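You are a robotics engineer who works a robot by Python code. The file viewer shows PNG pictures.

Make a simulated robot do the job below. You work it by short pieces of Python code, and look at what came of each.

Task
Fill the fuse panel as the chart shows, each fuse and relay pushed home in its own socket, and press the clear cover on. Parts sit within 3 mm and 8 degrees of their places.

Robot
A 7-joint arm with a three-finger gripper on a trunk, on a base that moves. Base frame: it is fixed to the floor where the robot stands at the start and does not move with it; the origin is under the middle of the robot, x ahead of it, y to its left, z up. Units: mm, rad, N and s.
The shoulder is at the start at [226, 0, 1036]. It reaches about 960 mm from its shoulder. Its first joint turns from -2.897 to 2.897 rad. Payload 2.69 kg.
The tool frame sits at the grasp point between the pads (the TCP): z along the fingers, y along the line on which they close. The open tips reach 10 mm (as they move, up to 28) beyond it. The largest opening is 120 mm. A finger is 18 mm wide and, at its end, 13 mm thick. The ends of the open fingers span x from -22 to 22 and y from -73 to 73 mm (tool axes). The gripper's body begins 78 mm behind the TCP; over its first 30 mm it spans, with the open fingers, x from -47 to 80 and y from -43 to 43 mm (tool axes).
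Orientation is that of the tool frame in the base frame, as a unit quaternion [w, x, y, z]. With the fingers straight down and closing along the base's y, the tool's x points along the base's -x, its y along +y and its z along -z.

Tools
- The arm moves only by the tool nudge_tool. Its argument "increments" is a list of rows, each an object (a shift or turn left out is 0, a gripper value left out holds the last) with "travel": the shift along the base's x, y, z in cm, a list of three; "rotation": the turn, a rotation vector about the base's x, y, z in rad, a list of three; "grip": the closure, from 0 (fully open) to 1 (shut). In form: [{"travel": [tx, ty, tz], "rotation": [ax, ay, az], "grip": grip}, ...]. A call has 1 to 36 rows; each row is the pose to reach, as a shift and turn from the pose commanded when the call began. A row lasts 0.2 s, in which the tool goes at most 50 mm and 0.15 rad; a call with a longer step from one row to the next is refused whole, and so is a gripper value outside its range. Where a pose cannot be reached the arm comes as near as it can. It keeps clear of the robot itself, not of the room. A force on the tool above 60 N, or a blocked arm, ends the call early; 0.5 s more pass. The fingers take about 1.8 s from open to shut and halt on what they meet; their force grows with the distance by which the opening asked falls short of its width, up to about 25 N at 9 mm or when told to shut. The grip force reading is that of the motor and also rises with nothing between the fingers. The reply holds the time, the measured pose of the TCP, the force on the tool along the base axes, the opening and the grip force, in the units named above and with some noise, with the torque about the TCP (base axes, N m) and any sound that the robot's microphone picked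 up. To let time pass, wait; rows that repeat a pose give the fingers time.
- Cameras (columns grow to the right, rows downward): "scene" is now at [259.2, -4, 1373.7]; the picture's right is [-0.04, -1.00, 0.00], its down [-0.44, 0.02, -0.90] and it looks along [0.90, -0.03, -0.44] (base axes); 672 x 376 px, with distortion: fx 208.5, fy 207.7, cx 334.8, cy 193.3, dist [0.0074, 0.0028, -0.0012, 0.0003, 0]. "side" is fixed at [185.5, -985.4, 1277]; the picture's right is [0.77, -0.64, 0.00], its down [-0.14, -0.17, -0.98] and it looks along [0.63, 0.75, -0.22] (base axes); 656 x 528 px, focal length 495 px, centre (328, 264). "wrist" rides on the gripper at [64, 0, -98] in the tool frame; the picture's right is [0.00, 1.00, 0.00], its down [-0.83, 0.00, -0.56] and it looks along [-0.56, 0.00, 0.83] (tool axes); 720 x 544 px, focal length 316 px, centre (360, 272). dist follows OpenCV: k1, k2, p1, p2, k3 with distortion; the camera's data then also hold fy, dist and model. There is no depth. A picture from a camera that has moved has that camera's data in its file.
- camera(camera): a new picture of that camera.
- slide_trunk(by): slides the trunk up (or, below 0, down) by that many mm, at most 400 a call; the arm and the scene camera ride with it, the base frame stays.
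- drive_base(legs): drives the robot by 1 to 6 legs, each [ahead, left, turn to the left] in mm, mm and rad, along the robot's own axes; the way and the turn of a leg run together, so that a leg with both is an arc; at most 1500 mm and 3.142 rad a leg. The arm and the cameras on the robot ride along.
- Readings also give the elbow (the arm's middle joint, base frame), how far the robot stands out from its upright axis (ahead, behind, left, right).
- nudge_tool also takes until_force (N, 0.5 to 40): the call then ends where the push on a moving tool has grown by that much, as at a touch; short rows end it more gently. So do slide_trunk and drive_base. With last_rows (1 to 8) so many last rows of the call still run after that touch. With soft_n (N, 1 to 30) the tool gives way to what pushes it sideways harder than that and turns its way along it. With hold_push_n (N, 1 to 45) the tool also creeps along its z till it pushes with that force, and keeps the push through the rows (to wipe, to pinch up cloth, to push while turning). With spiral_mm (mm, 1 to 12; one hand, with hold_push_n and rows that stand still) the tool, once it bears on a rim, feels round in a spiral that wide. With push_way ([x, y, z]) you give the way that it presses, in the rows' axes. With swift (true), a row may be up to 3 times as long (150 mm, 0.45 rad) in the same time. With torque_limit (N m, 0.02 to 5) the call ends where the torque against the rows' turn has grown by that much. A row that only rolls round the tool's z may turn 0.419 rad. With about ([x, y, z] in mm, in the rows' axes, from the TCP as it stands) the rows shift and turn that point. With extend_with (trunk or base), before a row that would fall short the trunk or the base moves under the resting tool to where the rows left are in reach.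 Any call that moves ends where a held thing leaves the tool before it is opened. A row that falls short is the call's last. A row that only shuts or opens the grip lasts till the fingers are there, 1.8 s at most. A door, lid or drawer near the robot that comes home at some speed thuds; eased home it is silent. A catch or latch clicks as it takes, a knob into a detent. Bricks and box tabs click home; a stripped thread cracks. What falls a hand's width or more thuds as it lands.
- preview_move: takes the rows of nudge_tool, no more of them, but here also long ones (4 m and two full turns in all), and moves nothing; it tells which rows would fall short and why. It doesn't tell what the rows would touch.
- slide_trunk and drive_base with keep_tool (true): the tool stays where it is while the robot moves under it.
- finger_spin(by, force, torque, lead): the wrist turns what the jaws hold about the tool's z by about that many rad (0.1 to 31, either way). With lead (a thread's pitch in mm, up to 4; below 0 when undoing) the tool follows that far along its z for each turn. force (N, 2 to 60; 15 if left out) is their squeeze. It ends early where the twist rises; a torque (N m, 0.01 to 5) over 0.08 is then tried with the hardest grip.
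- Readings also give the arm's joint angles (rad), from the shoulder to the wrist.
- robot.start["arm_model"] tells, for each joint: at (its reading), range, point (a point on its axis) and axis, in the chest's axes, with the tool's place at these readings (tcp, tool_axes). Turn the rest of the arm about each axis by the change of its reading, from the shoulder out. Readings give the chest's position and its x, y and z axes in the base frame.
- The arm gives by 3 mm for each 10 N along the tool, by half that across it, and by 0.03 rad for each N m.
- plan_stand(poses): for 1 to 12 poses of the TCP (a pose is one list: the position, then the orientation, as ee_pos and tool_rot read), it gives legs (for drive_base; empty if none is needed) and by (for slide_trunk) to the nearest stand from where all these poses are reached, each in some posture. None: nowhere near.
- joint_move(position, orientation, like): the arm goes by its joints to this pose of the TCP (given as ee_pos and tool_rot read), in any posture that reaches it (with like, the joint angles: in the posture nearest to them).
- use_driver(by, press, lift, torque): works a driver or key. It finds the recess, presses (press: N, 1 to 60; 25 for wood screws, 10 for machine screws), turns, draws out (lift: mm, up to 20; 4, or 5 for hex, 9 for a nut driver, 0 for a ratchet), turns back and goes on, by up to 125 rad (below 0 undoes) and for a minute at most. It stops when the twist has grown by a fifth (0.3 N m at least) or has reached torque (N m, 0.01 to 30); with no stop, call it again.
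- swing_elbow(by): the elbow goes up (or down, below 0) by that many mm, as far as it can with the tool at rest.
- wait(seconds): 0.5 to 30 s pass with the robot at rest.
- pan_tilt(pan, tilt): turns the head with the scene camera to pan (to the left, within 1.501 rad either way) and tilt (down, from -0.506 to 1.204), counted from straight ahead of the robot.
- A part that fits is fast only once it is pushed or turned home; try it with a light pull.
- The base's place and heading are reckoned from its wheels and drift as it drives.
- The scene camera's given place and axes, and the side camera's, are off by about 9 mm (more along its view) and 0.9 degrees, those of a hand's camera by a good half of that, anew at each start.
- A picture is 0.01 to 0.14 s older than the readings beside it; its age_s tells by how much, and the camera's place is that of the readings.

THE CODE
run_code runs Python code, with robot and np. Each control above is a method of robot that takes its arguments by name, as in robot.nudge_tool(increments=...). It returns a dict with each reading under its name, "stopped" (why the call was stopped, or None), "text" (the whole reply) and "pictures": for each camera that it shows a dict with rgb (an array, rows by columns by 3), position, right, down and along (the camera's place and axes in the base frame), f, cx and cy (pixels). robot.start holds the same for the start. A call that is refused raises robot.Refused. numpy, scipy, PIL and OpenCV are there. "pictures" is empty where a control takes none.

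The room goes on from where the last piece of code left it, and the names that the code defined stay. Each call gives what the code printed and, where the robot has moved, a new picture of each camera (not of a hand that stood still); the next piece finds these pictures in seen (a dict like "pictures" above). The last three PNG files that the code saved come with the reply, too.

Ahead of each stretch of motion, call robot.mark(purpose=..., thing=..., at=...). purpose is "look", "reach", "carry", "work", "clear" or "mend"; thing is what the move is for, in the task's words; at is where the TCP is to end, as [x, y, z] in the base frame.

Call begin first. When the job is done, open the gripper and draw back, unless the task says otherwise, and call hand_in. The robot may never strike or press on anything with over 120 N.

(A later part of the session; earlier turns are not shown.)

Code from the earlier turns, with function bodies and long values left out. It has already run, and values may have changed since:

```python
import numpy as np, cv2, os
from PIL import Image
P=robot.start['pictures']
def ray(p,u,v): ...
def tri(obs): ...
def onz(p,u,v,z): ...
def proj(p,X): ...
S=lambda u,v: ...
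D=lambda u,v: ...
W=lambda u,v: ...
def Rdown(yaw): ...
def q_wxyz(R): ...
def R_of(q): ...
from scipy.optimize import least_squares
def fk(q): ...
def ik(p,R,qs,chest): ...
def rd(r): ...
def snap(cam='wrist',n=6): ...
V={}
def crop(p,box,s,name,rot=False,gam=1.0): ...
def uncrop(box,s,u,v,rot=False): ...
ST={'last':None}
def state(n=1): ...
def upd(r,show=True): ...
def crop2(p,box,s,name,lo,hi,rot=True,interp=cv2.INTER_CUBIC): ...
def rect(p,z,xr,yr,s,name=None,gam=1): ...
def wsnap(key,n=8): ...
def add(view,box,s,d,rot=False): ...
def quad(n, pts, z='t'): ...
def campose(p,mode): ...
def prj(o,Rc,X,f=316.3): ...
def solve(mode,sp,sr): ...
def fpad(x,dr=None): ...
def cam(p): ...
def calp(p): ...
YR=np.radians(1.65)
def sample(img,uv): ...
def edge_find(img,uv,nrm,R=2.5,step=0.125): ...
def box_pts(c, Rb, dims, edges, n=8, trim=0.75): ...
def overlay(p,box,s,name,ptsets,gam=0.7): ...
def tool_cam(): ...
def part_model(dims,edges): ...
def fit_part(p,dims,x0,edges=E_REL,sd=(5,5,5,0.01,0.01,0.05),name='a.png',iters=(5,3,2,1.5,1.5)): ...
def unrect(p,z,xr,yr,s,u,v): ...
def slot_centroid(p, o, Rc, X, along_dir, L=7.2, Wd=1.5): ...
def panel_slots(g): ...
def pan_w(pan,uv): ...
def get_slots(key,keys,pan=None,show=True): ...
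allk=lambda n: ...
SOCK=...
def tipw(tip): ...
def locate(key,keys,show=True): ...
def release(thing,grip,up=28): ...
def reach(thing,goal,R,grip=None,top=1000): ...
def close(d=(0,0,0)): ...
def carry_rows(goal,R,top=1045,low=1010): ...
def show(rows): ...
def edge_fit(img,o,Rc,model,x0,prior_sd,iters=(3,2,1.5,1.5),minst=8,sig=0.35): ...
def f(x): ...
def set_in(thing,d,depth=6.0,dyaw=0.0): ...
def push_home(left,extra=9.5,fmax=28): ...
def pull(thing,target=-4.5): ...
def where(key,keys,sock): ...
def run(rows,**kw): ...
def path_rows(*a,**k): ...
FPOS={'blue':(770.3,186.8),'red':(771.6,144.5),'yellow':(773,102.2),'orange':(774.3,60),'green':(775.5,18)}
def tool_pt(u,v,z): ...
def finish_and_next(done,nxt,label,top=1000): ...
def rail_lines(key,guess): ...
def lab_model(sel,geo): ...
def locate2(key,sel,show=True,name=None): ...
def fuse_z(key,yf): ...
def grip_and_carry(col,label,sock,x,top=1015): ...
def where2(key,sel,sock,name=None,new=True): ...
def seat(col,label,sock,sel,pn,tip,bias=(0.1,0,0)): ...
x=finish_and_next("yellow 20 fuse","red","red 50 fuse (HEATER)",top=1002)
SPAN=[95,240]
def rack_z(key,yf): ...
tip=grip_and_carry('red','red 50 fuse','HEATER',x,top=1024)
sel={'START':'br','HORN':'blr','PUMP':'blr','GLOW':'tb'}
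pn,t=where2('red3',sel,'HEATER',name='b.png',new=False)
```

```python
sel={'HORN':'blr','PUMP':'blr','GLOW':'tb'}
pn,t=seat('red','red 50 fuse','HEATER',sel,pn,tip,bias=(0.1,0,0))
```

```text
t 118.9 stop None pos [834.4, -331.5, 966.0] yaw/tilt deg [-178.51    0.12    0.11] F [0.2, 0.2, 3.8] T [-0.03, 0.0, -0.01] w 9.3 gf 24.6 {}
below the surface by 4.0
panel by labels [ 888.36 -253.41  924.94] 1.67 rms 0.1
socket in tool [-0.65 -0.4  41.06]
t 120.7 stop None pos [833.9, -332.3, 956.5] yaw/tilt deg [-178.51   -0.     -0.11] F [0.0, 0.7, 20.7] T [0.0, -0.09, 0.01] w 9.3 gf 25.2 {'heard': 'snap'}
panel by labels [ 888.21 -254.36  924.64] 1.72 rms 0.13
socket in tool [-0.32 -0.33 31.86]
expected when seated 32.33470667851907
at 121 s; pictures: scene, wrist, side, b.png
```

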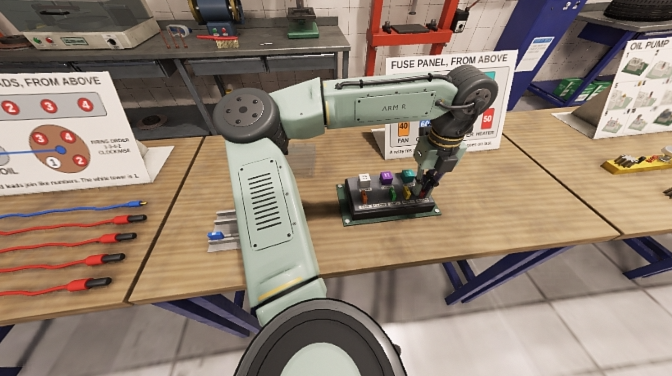

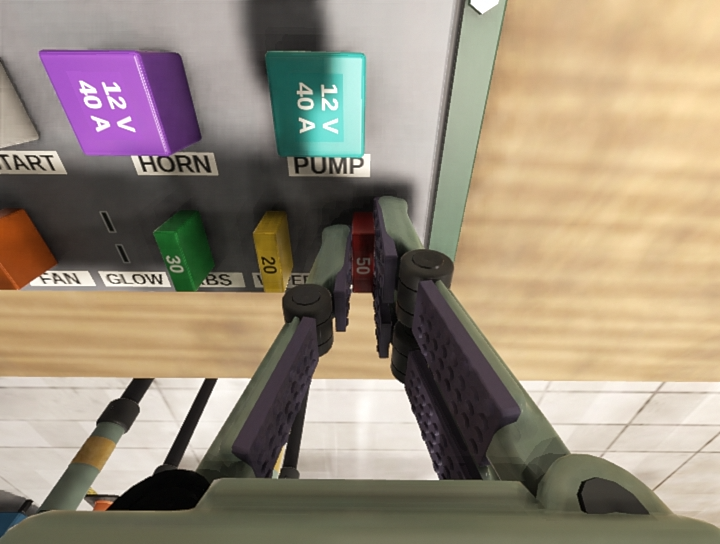

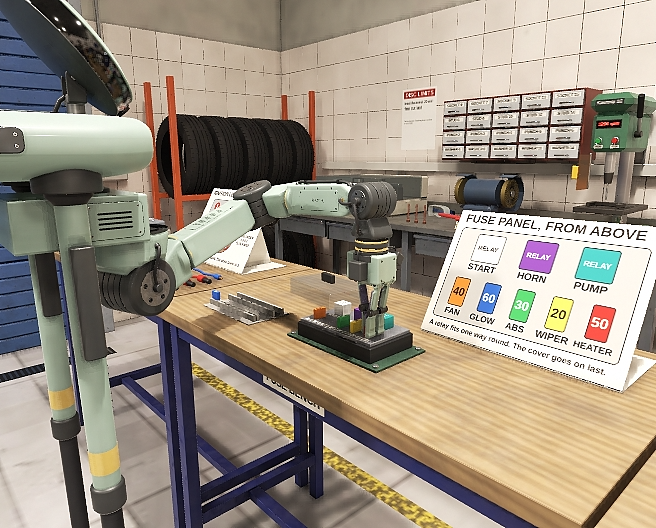

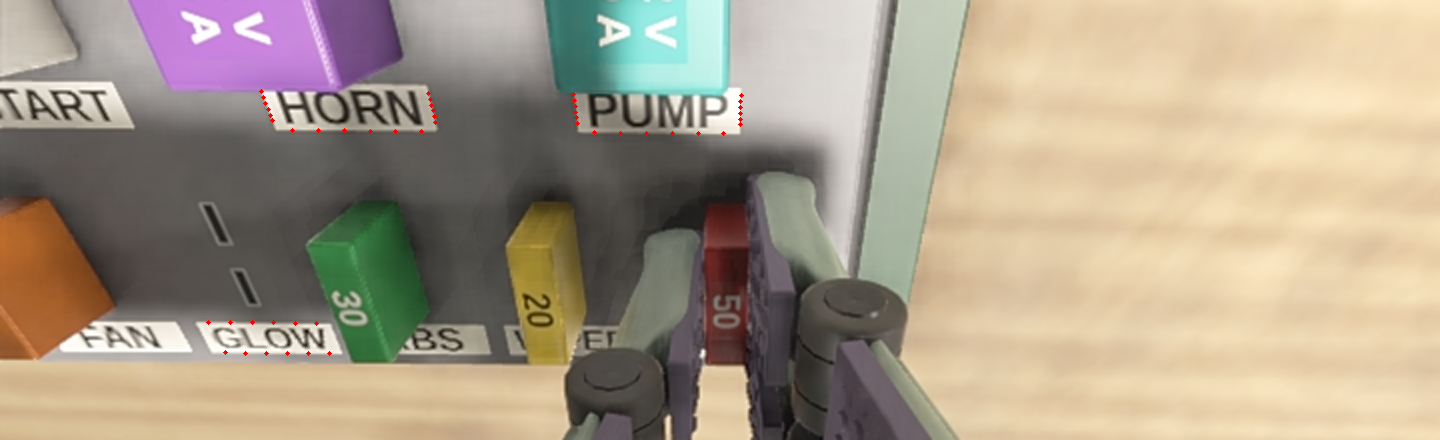

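```python
FPOS['blue']=(770.5,186.8)
x=finish_and_next("red 50 fuse","blue","blue 60 fuse (GLOW)",top=1003)
```

```text
t 121.4 stop None pos [834.1, -332.4, 956.6] yaw/tilt deg [-178.51    0.23    0.23] F [0.3, -1.5, -5.4] T [0.01, -0.04, 0.01] w 9.3 gf 25.4 {}
rose by 0.1
t 123.2 stop None pos [834.3, -330.7, 986.0] yaw/tilt deg [-178.51    0.23    0.11] F [-0.1, 0.4, 0.1] T [0.0, -0.01, -0.01] w 20.0 gf 0.0 {}
t 127.4 stop None pos [770.1, 186.5, 928.6] yaw/tilt deg [-88.38  -0.08   0.08] F [-0.3, 0.8, 1.7] T [0.01, -0.02, 0.01] w 24.2 gf 0.0 {}
[-1.815, 1.731, 1.29, 2.169, -1.862, -1.707, 1.145] [429.3, 295.2, 1106.0]
top centre in tool [-0.51  0.5  10.41] rot deg [-0.07 -0.01 -0.41] edge res [ 0.02  0.17  0.01 -0.09  0.08 -0.01] rms 0.44
[770.63 186.02 918.19]
at 127 s; pictures: scene, wrist, side, a.png
```

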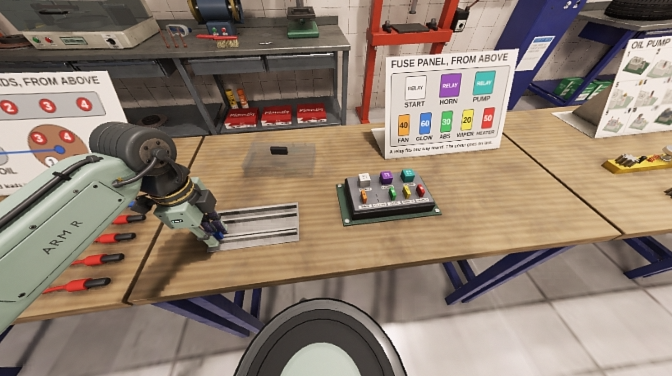

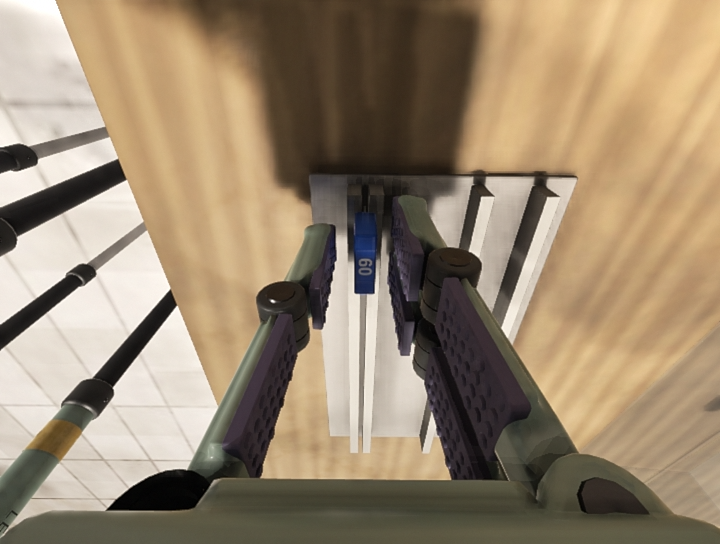

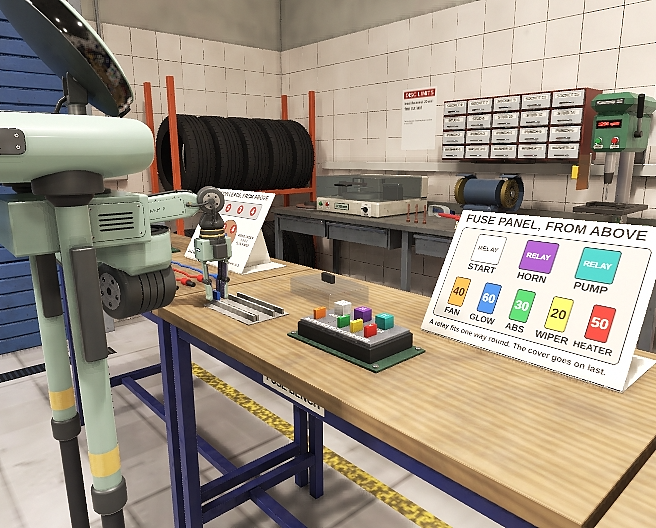

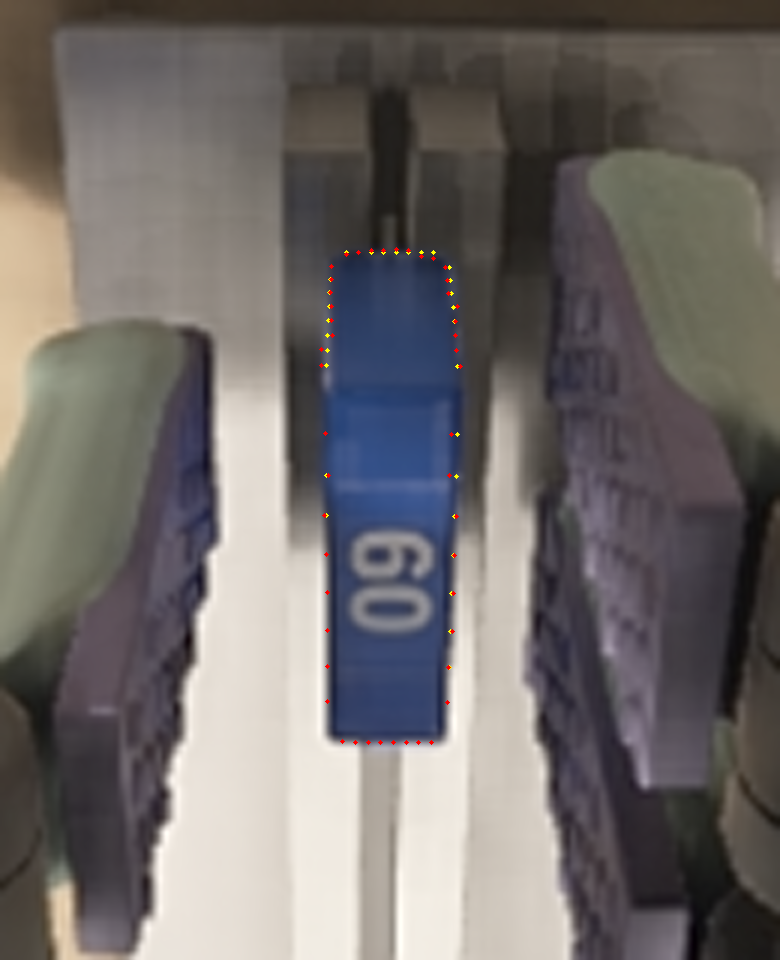

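```python
SPAN[:]=[203,268]
print(fuse_z('g1',-0.3),fuse_z('orange1',0.6),fuse_z('yellow1',-0.04),fuse_z('red1',-1.13),fuse_z('blue1',x[1]))
assert 9<fuse_z('blue1',x[1])<12.5
tip=grip_and_carry('blue','blue 60 fuse','GLOW',x,top=1020)
sel={'START':'blr','HORN':'blr','PUMP':'blr'}
pn,t=where2('blue3',sel,'GLOW',name='b.png',new=False);print('offset',pan_w(pn,SOCK['GLOW'])-tipw(tip))
```

```text
10.635963633879602 10.872914559764371 10.700362814526574 11.16069026026948 9.754979858801352
fuse top at tool z 9.754979858801352
t 128.8 stop None pos [771.0, 187.4, 930.9] yaw/tilt deg [-88.38  -0.08   0.08] F [-0.4, 1.1, 0.4] T [-0.02, 0.01, -0.01] w 9.3 gf 25.1 {'mean force': [0.56, 0.25, 0.09]}
top centre in tool [ 0.47 -0.25  9.78] rot deg [-0.24 -0.03 -0.11] edge res [ 0.47 -0.43  0.36 -0.31  0.04  0.04] rms 0.75
[ 829.99 -217.98  972.65]
[[ 771.  771.  772.  774.  777.  782.  786.  790.  795.  800.  804.  809.  813.  818.  822.  826.  829.  830.  830.  830.]
 [ 187.  187.  184.  169.  144.  114.   84.   53.   22.   -9.  -40.  -72. -103. -134. -165. -193. -212. -217. -217. -217.]
 [ 934.  944.  959.  975.  988.  997. 1003. 1008. 1012. 1014. 1016. 1018. 1018. 1018. 1015. 1011. 1001.  986.  977.  974.]]
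t 133.1 stop None pos [829.8, -218.3, 971.3] yaw/tilt deg [-178.63    0.23    0.11] F [-0.6, 0.5, -0.4] T [-0.01, 0.02, 0.0] w 9.3 gf 25.0 {}
top centre in tool [ 0.55 -0.36  9.77] rot deg [ 0.06 -0.03 -0.51] edge res [ 0.6  -0.69  0.36 -0.41 -0.34  0.26] rms 0.66
panel by labels [ 887.99 -253.57  923.67] 1.61 rms 0.11
socket in tool [ 0.41 -1.01 47.63]
offset [-0.17  0.65 -3.87]
at 133 s; pictures: scene, wrist, side, a.png, b.png
```

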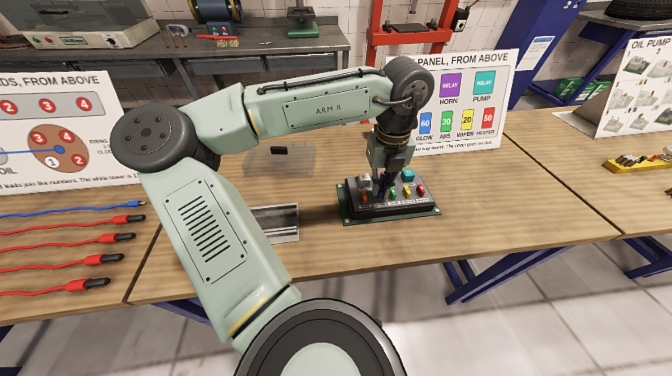

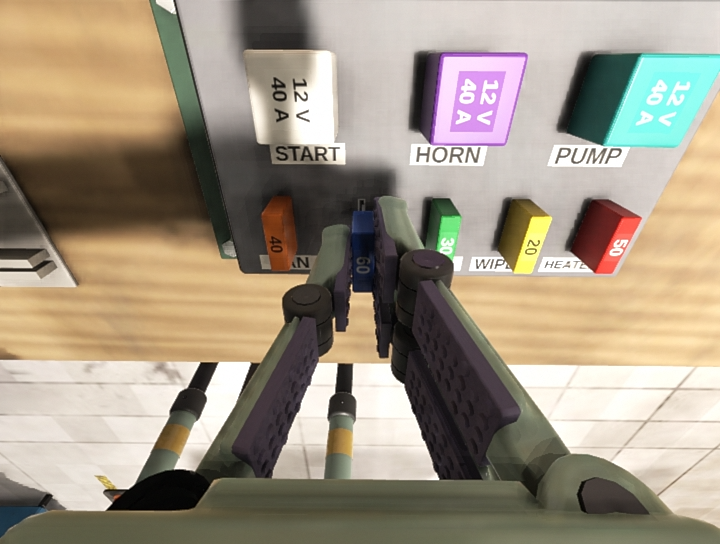

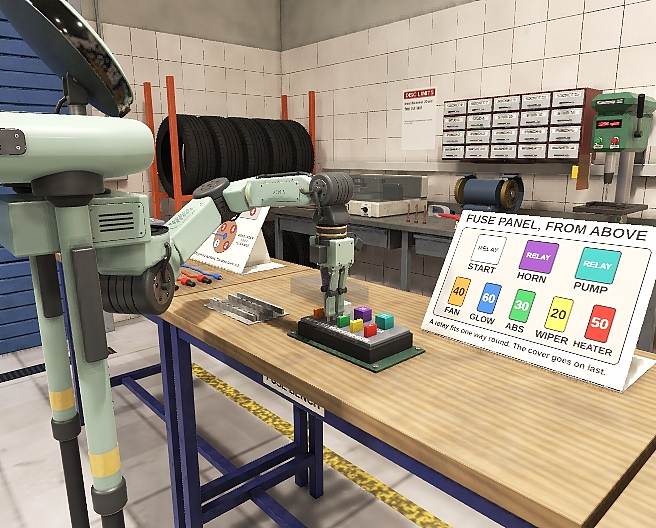

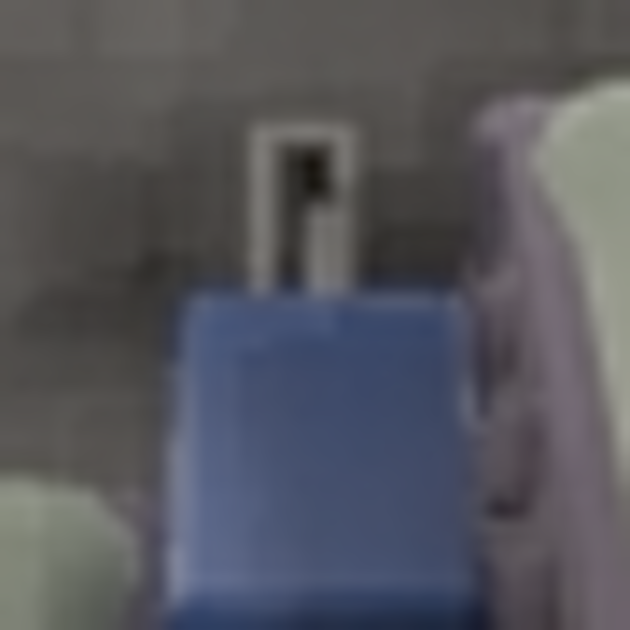

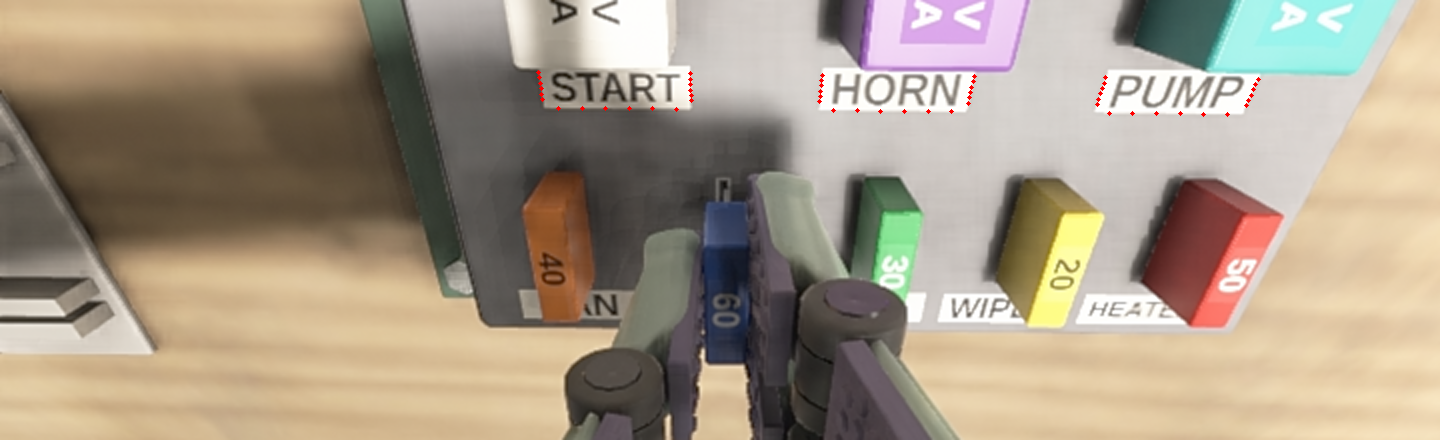

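```python
pn,t=seat('blue','blue 60 fuse','GLOW',sel,pn,tip,bias=(0.1,0,0))
```

```text
t 134.8 stop None pos [829.4, -217.5, 964.4] yaw/tilt deg [-178.51   -0.12   -0.11] F [0.3, -1.2, 3.7] T [0.0, 0.02, -0.01] w 9.3 gf 25.1 {}
below the surface by 3.0
panel by labels [ 887.64 -253.6   925.3 ] 1.64 rms 0.14
socket in tool [ 0.15 -0.33 39.1 ]
t 136.4 stop None pos [829.9, -217.4, 956.8] yaw/tilt deg [-178.51   -0.23    0.  ] F [0.4, 1.5, 25.1] T [0.05, 0.1, 0.08] w 9.3 gf 24.7 {'heard': 'snap'}
panel by labels [ 888.15 -253.39  924.82] 1.7 rms 0.13
socket in tool [ 0.08 -0.3  31.98]
expected when seated 30.954979858801348
at 136 s; pictures: scene, wrist, side, b.png
```

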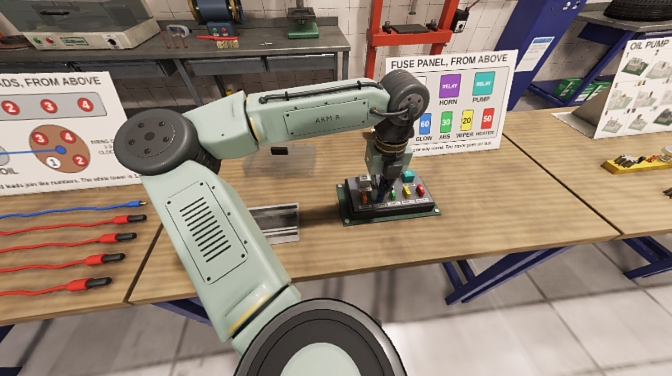

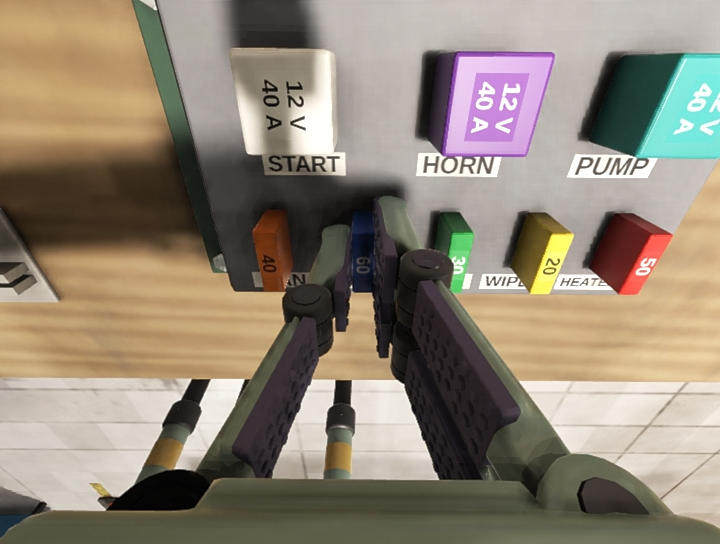

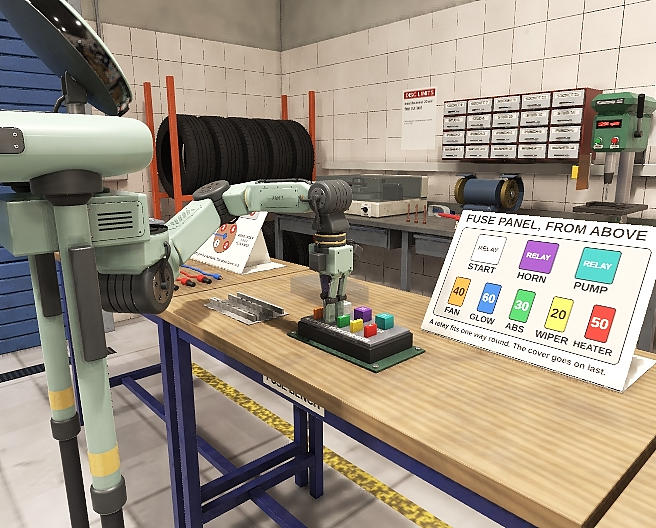

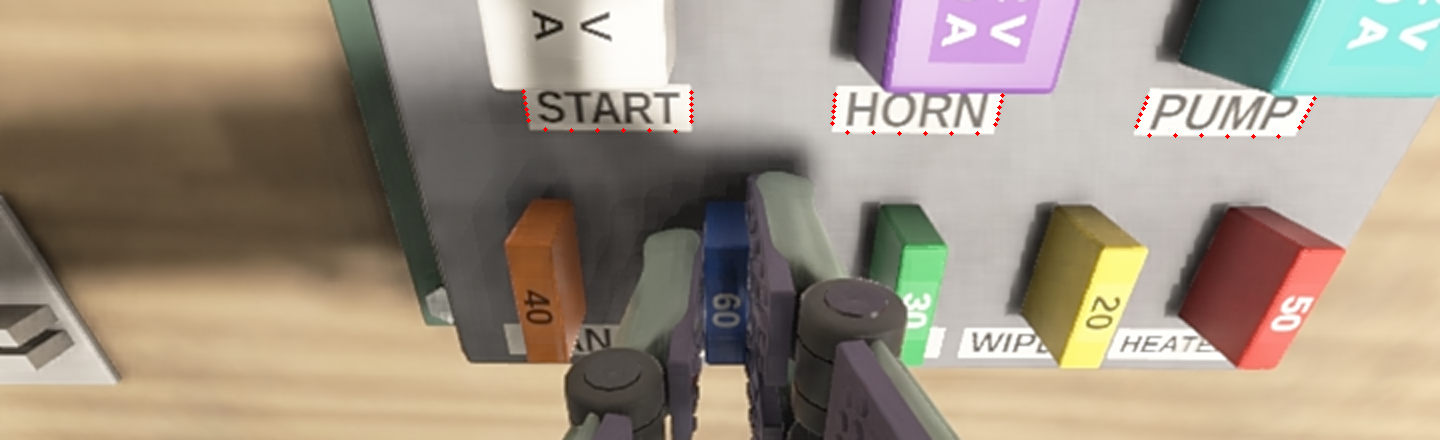

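```python
crop(V['w1'],(185,330,370,440),7,'a.png',rot=True)
crop(V['w4'],(530,190,720,470),4.5,'b.png')
sd_=snap('side',20);V['side']=sd_
crop(dict(rgb=P['side']['rgb']),(280,262,380,318),12,'c.png')
```

```text
at 136 s; pictures: a.png, b.png, c.png
```

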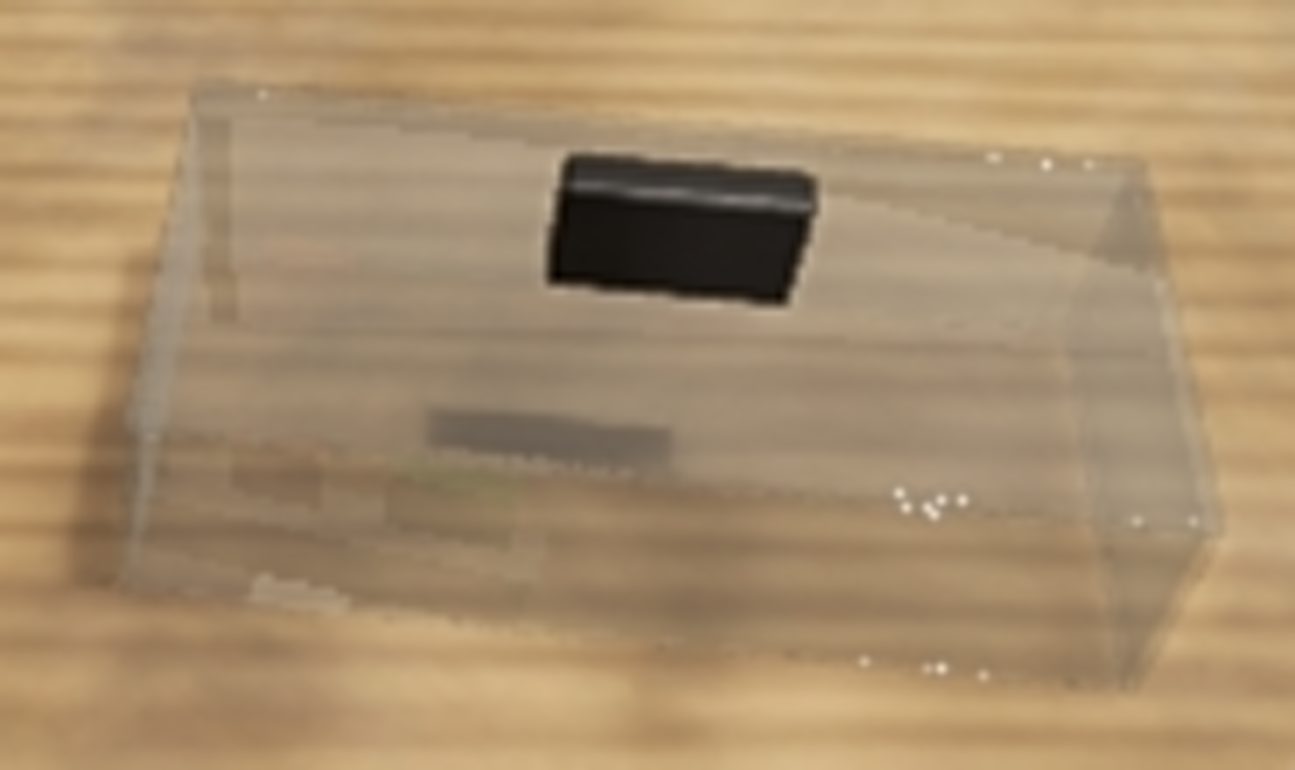

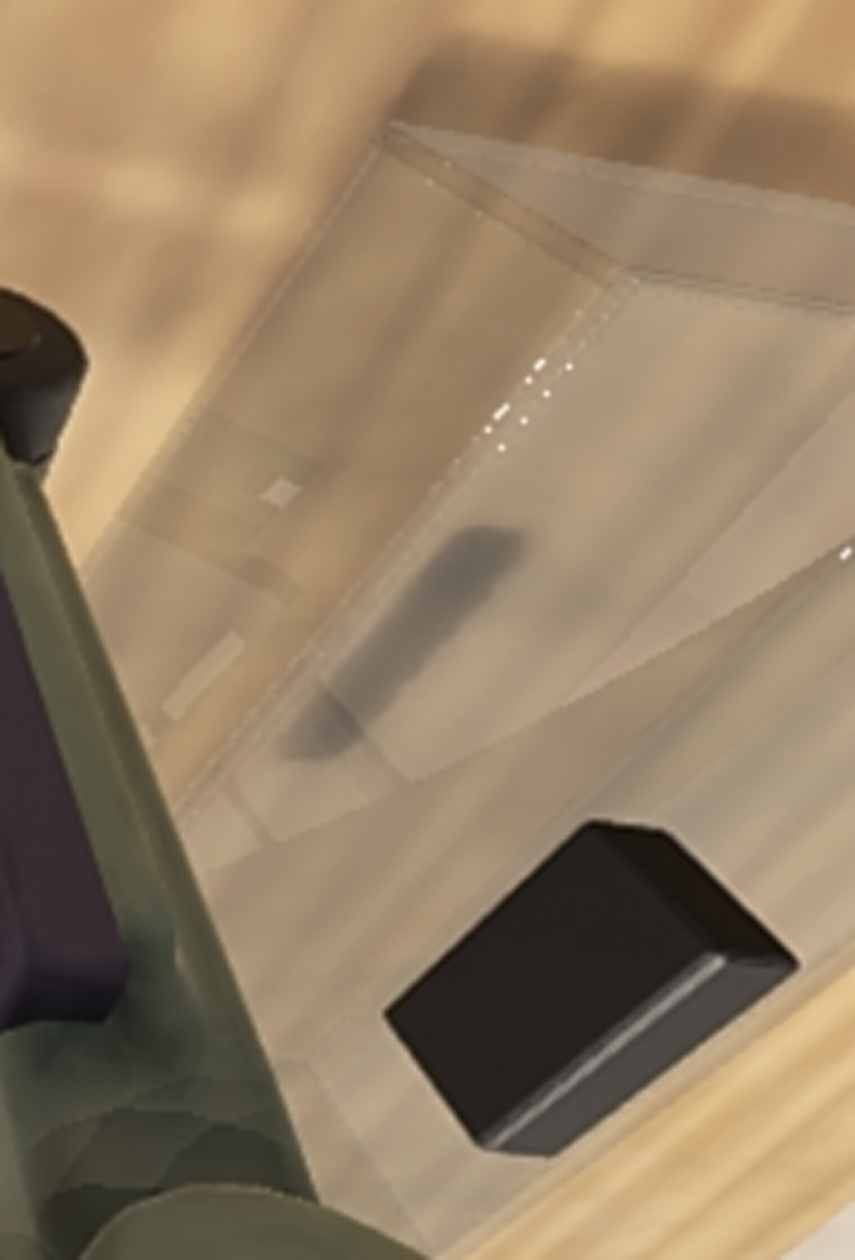

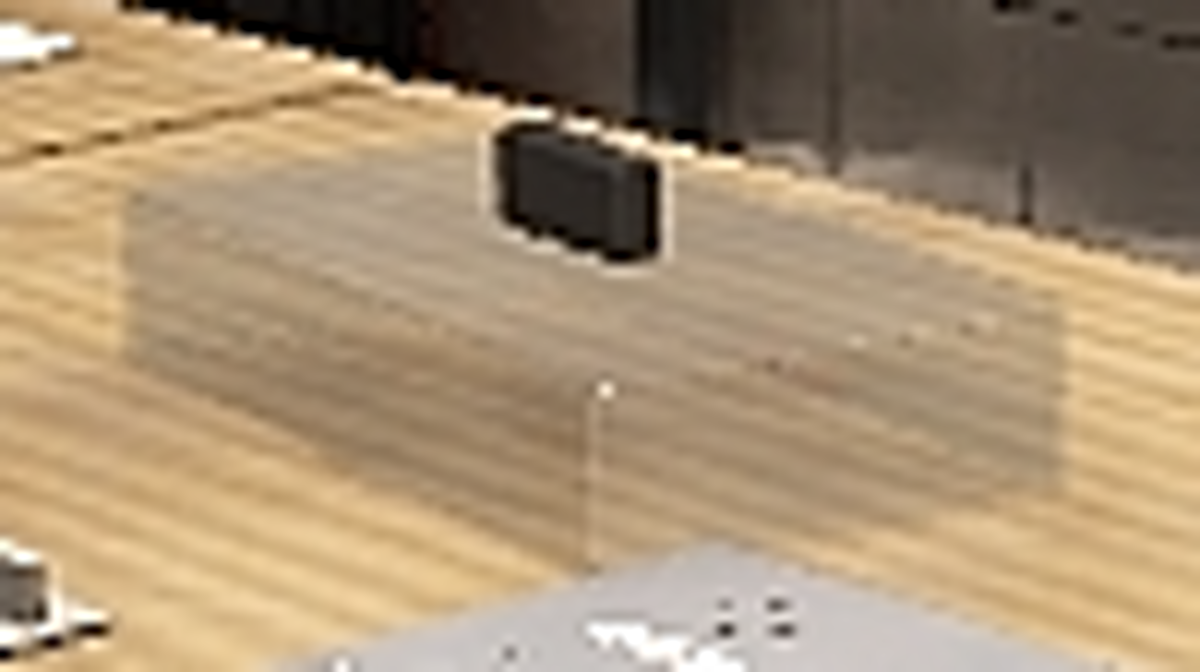

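```python
CO=[]
def addc(view,box,s,d,rot=False):
    for k,(u,v) in d.items(): CO.append((view,k,np.array(uncrop(box,s,u,v,rot))))
addc('w1',(185,330,370,440),7,{('c',1,1,1):(192,82),('c',1,-1,1):(1143,160),('c',-1,-1,1):(1225,533),('c',-1,1,1):(127,422),('c',-1,1,0):(118,587),('c',-1,-1,0):(1137,693),
 ('k',1,1,1):(566,152),('k',1,-1,1):(820,173),('k',-1,-1,1):(818,210),('k',-1,1,1):(560,186),('k',-1,1,0):(546,284),('k',-1,-1,0):(788,305)},True)
addc('w4',(530,190,720,470),4.5,{('c',-1,1,0):(389,121),('c',-1,1,1):(627,267),('k',-1,1,0):(590,819),('k',1,1,0):(665,830),('k',1,1,1):(802,965),('k',-1,1,1):(722,955),('k',-1,-1,1):(480,1150),('k',1,-1,1):(553,1158),('k',-1,-1,0):(383,1015)})
def cpt(x,k):
    n,sx,sy,top=k;W_,L_,z=(x[4],x[5],x[3]+x[6]*top) if n=='c' else (x[7],x[8],x[3]+x[6]+x[9]*top)
    c,s=np.cos(x[2]),np.sin(x[2]);a,b=sx*W_/2,sy*L_/2
    return np.array([x[0]+c*a-s*b,x[1]+s*a+c*b,z])
s=least_squares(lambda x:np.concatenate([prj(*cam(V[v]),cpt(x,k))-uv for v,k,uv in CO]),[1050,54,-0.1,878,125,212,45,12,50,22])
COV=s.x;print(COV,np.degrees(COV[2]),s.fun.std())
for k in('p1','w1'):
    pass
pn1=locate('p1',allk('START')+allk('PUMP')+[('HORN','far'),('HORN','left'),('HORN','right'),('FAN','far')],show=False)
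def rectp(key,pan,dz,ur,vr,s,name,gam=0.6):
    p=V[key];o,Rc=cam(p)
    U,Vv=np.meshgrid(np.arange(ur[1],ur[0],-1/s)-0.5/s,np.arange(vr[1],vr[0],-1/s)-0.5/s,indexing='ij')
    c,sn=np.cos(pan[3]),np.sin(pan[3]);Pw=np.stack([pan[0]+c*U-sn*Vv,pan[1]+sn*U+c*Vv,np.full_like(U,pan[2]+dz)],-1)
    uv=prj(o,Rc,Pw)-0.5;a=cv2.remap(np.asarray(p['rgb'],np.float32),uv[...,0].astype(np.float32),uv[...,1].astype(np.float32),cv2.INTER_CUBIC)
    Image.fromarray((255*(np.clip(a,0,255)/255)**gam).astype(np.uint8)).save(name)
rectp('p1',pn1,0,(-100,50),(-120,120),6,'a.png')
pnw=locate('w1',allk('START')+[('HORN','far'),('HORN','left')]+allk('FAN')+[('GLOW','far')],show=True)
rectp('w1',pnw,0,(-110,50),(-20,140),6,'b.png')
rectp('orange3',locate2('orange3',{'START':'blr','HORN':'blr','PUMP':'blr','WIPER':'tbr','HEATER':'tblr'}),0,(-100,30),(-120,130),6,'c.png')
```

```text
[1047.87   52.     -0.13  882.93  130.08  216.17   41.5    12.26   50.26   23.  ] -7.713778265468325 0.77268042584728
panel [ 888.64 -252.73  924.79] 1.78 res px [ 0.04  0.13 -0.04 -0.05  0.02 -0.01 -0.04 -0.02 -0.02  0.06 -0.04  0.03 -0.13 -0.31  0.12  0.02  0.08  0.03]
panel by labels [ 888.67 -254.15  924.08] 1.64 rms 0.18
at 136 s; pictures: a.png, b.png, c.png
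```

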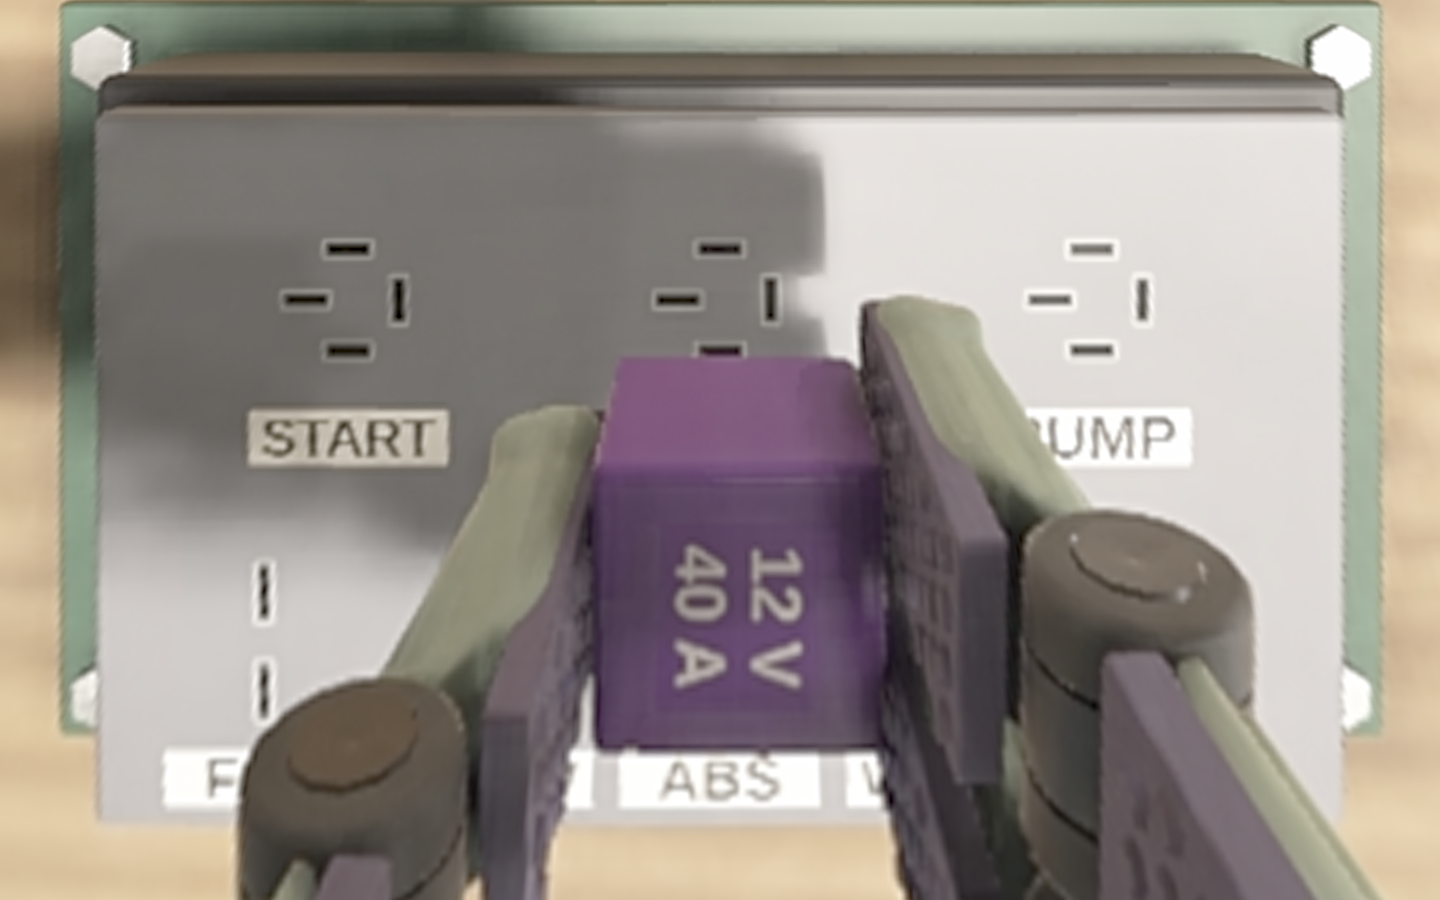

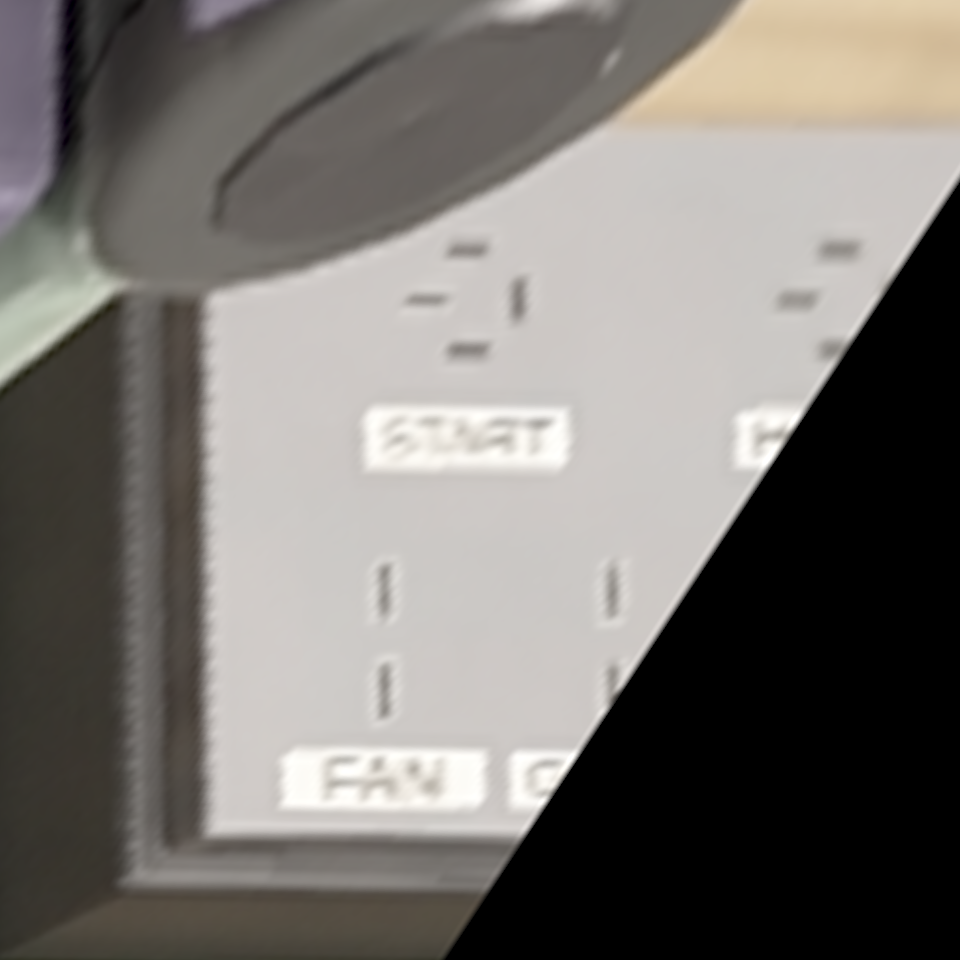

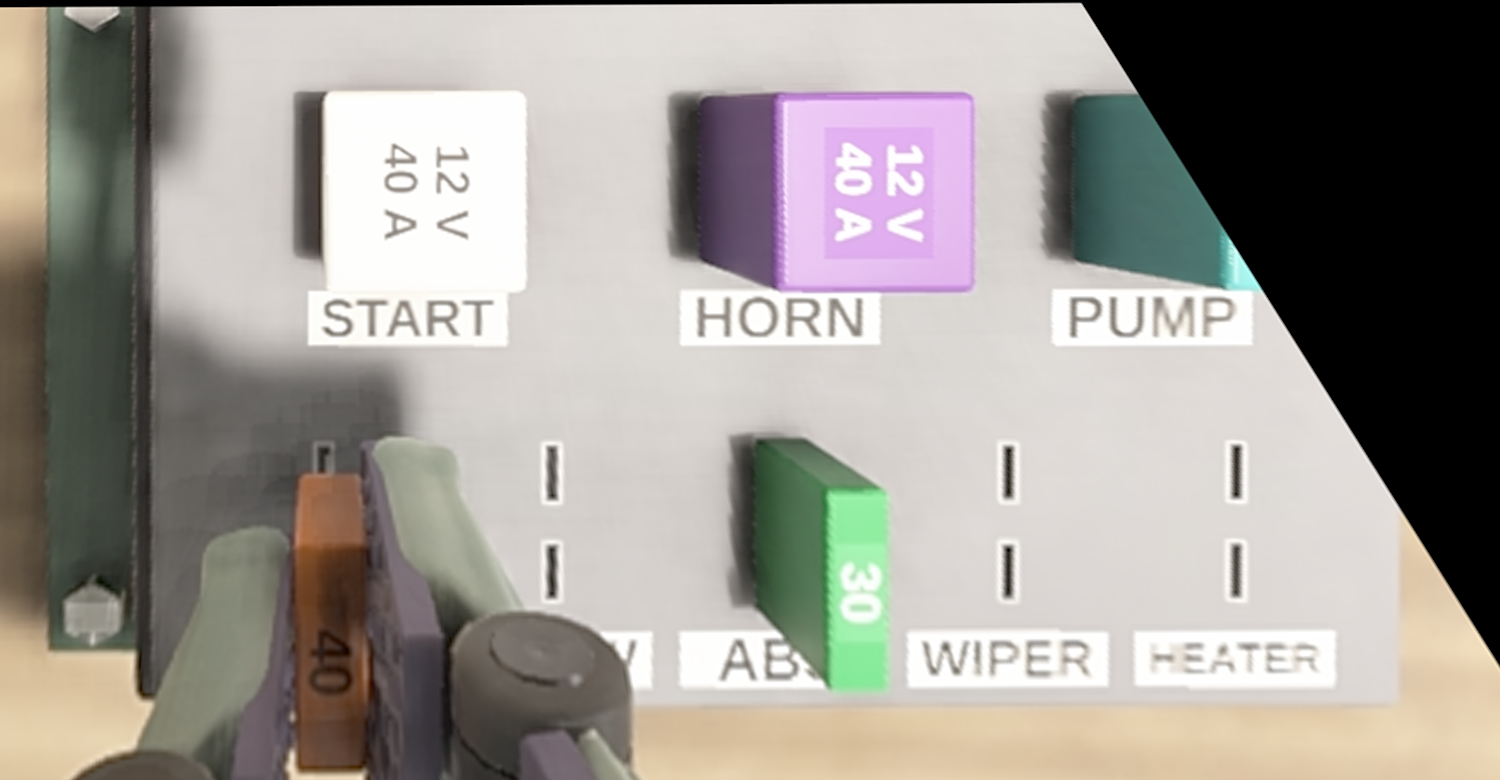

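```python
z0=ST['pos'][2];r=pull("blue 60 fuse",target=-2.5)
assert ST['pos'][2]-z0<2.5 and r['ft_force'][2]<-1
release("blue 60 fuse",0.83,up=27)
rows=reach("clear cover",[1047.9,52.0,962],Rdown(-np.pi/2+COV[2]),grip=0.68,top=1010);show(rows)
print(robot.preview_move(increments=rows)['text'])
r=run(rows);print(r['joint angles'],r['elbow'])
p=wsnap('c1',20)
crop(p,(120,60,620,420),2.8,'b.png',gam=0.8)
```

```text
t 137.2 stop None pos [830.0, -217.5, 956.9] yaw/tilt deg [-178.51   -0.11    0.12] F [-0.2, -2.2, -6.2] T [-0.14, -0.02, 0.05] w 9.3 gf 24.9 {}
rose by 0.1
t 139.1 stop None pos [830.4, -217.8, 986.3] yaw/tilt deg [-178.51   -0.11    0.  ] F [-0.3, 0.0, 0.4] T [0.01, 0.04, 0.02] w 20.0 gf 0.0 {}
[[ 831.  837.  848.  863.  882.  901.  919.  938.  957.  976.  995. 1014. 1033. 1046. 1048. 1048. 1048.]
 [-217. -210. -197. -178. -155. -131. -108.  -84.  -61.  -38.  -14.    9.   32.   49.   52.   52.   52.]
 [ 990.  995. 1000. 1005. 1009. 1011. 1013. 1014. 1015. 1015. 1014. 1011. 1006.  993.  976.  966.  962.]]
every row is in reach
t 143.5 stop None pos [1047.1, 52.2, 961.8] yaw/tilt deg [-97.7    0.08   0.09] F [0.7, -0.6, 0.1] T [0.0, -0.02, -0.03] w 38.5 gf 0.0 {}
[-0.92, 1.892, 1.531, 1.389, -1.88, -1.665, 1.215] [717.7, 189.5, 1154.2]
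at 144 s; pictures: scene, wrist, side, b.png
```

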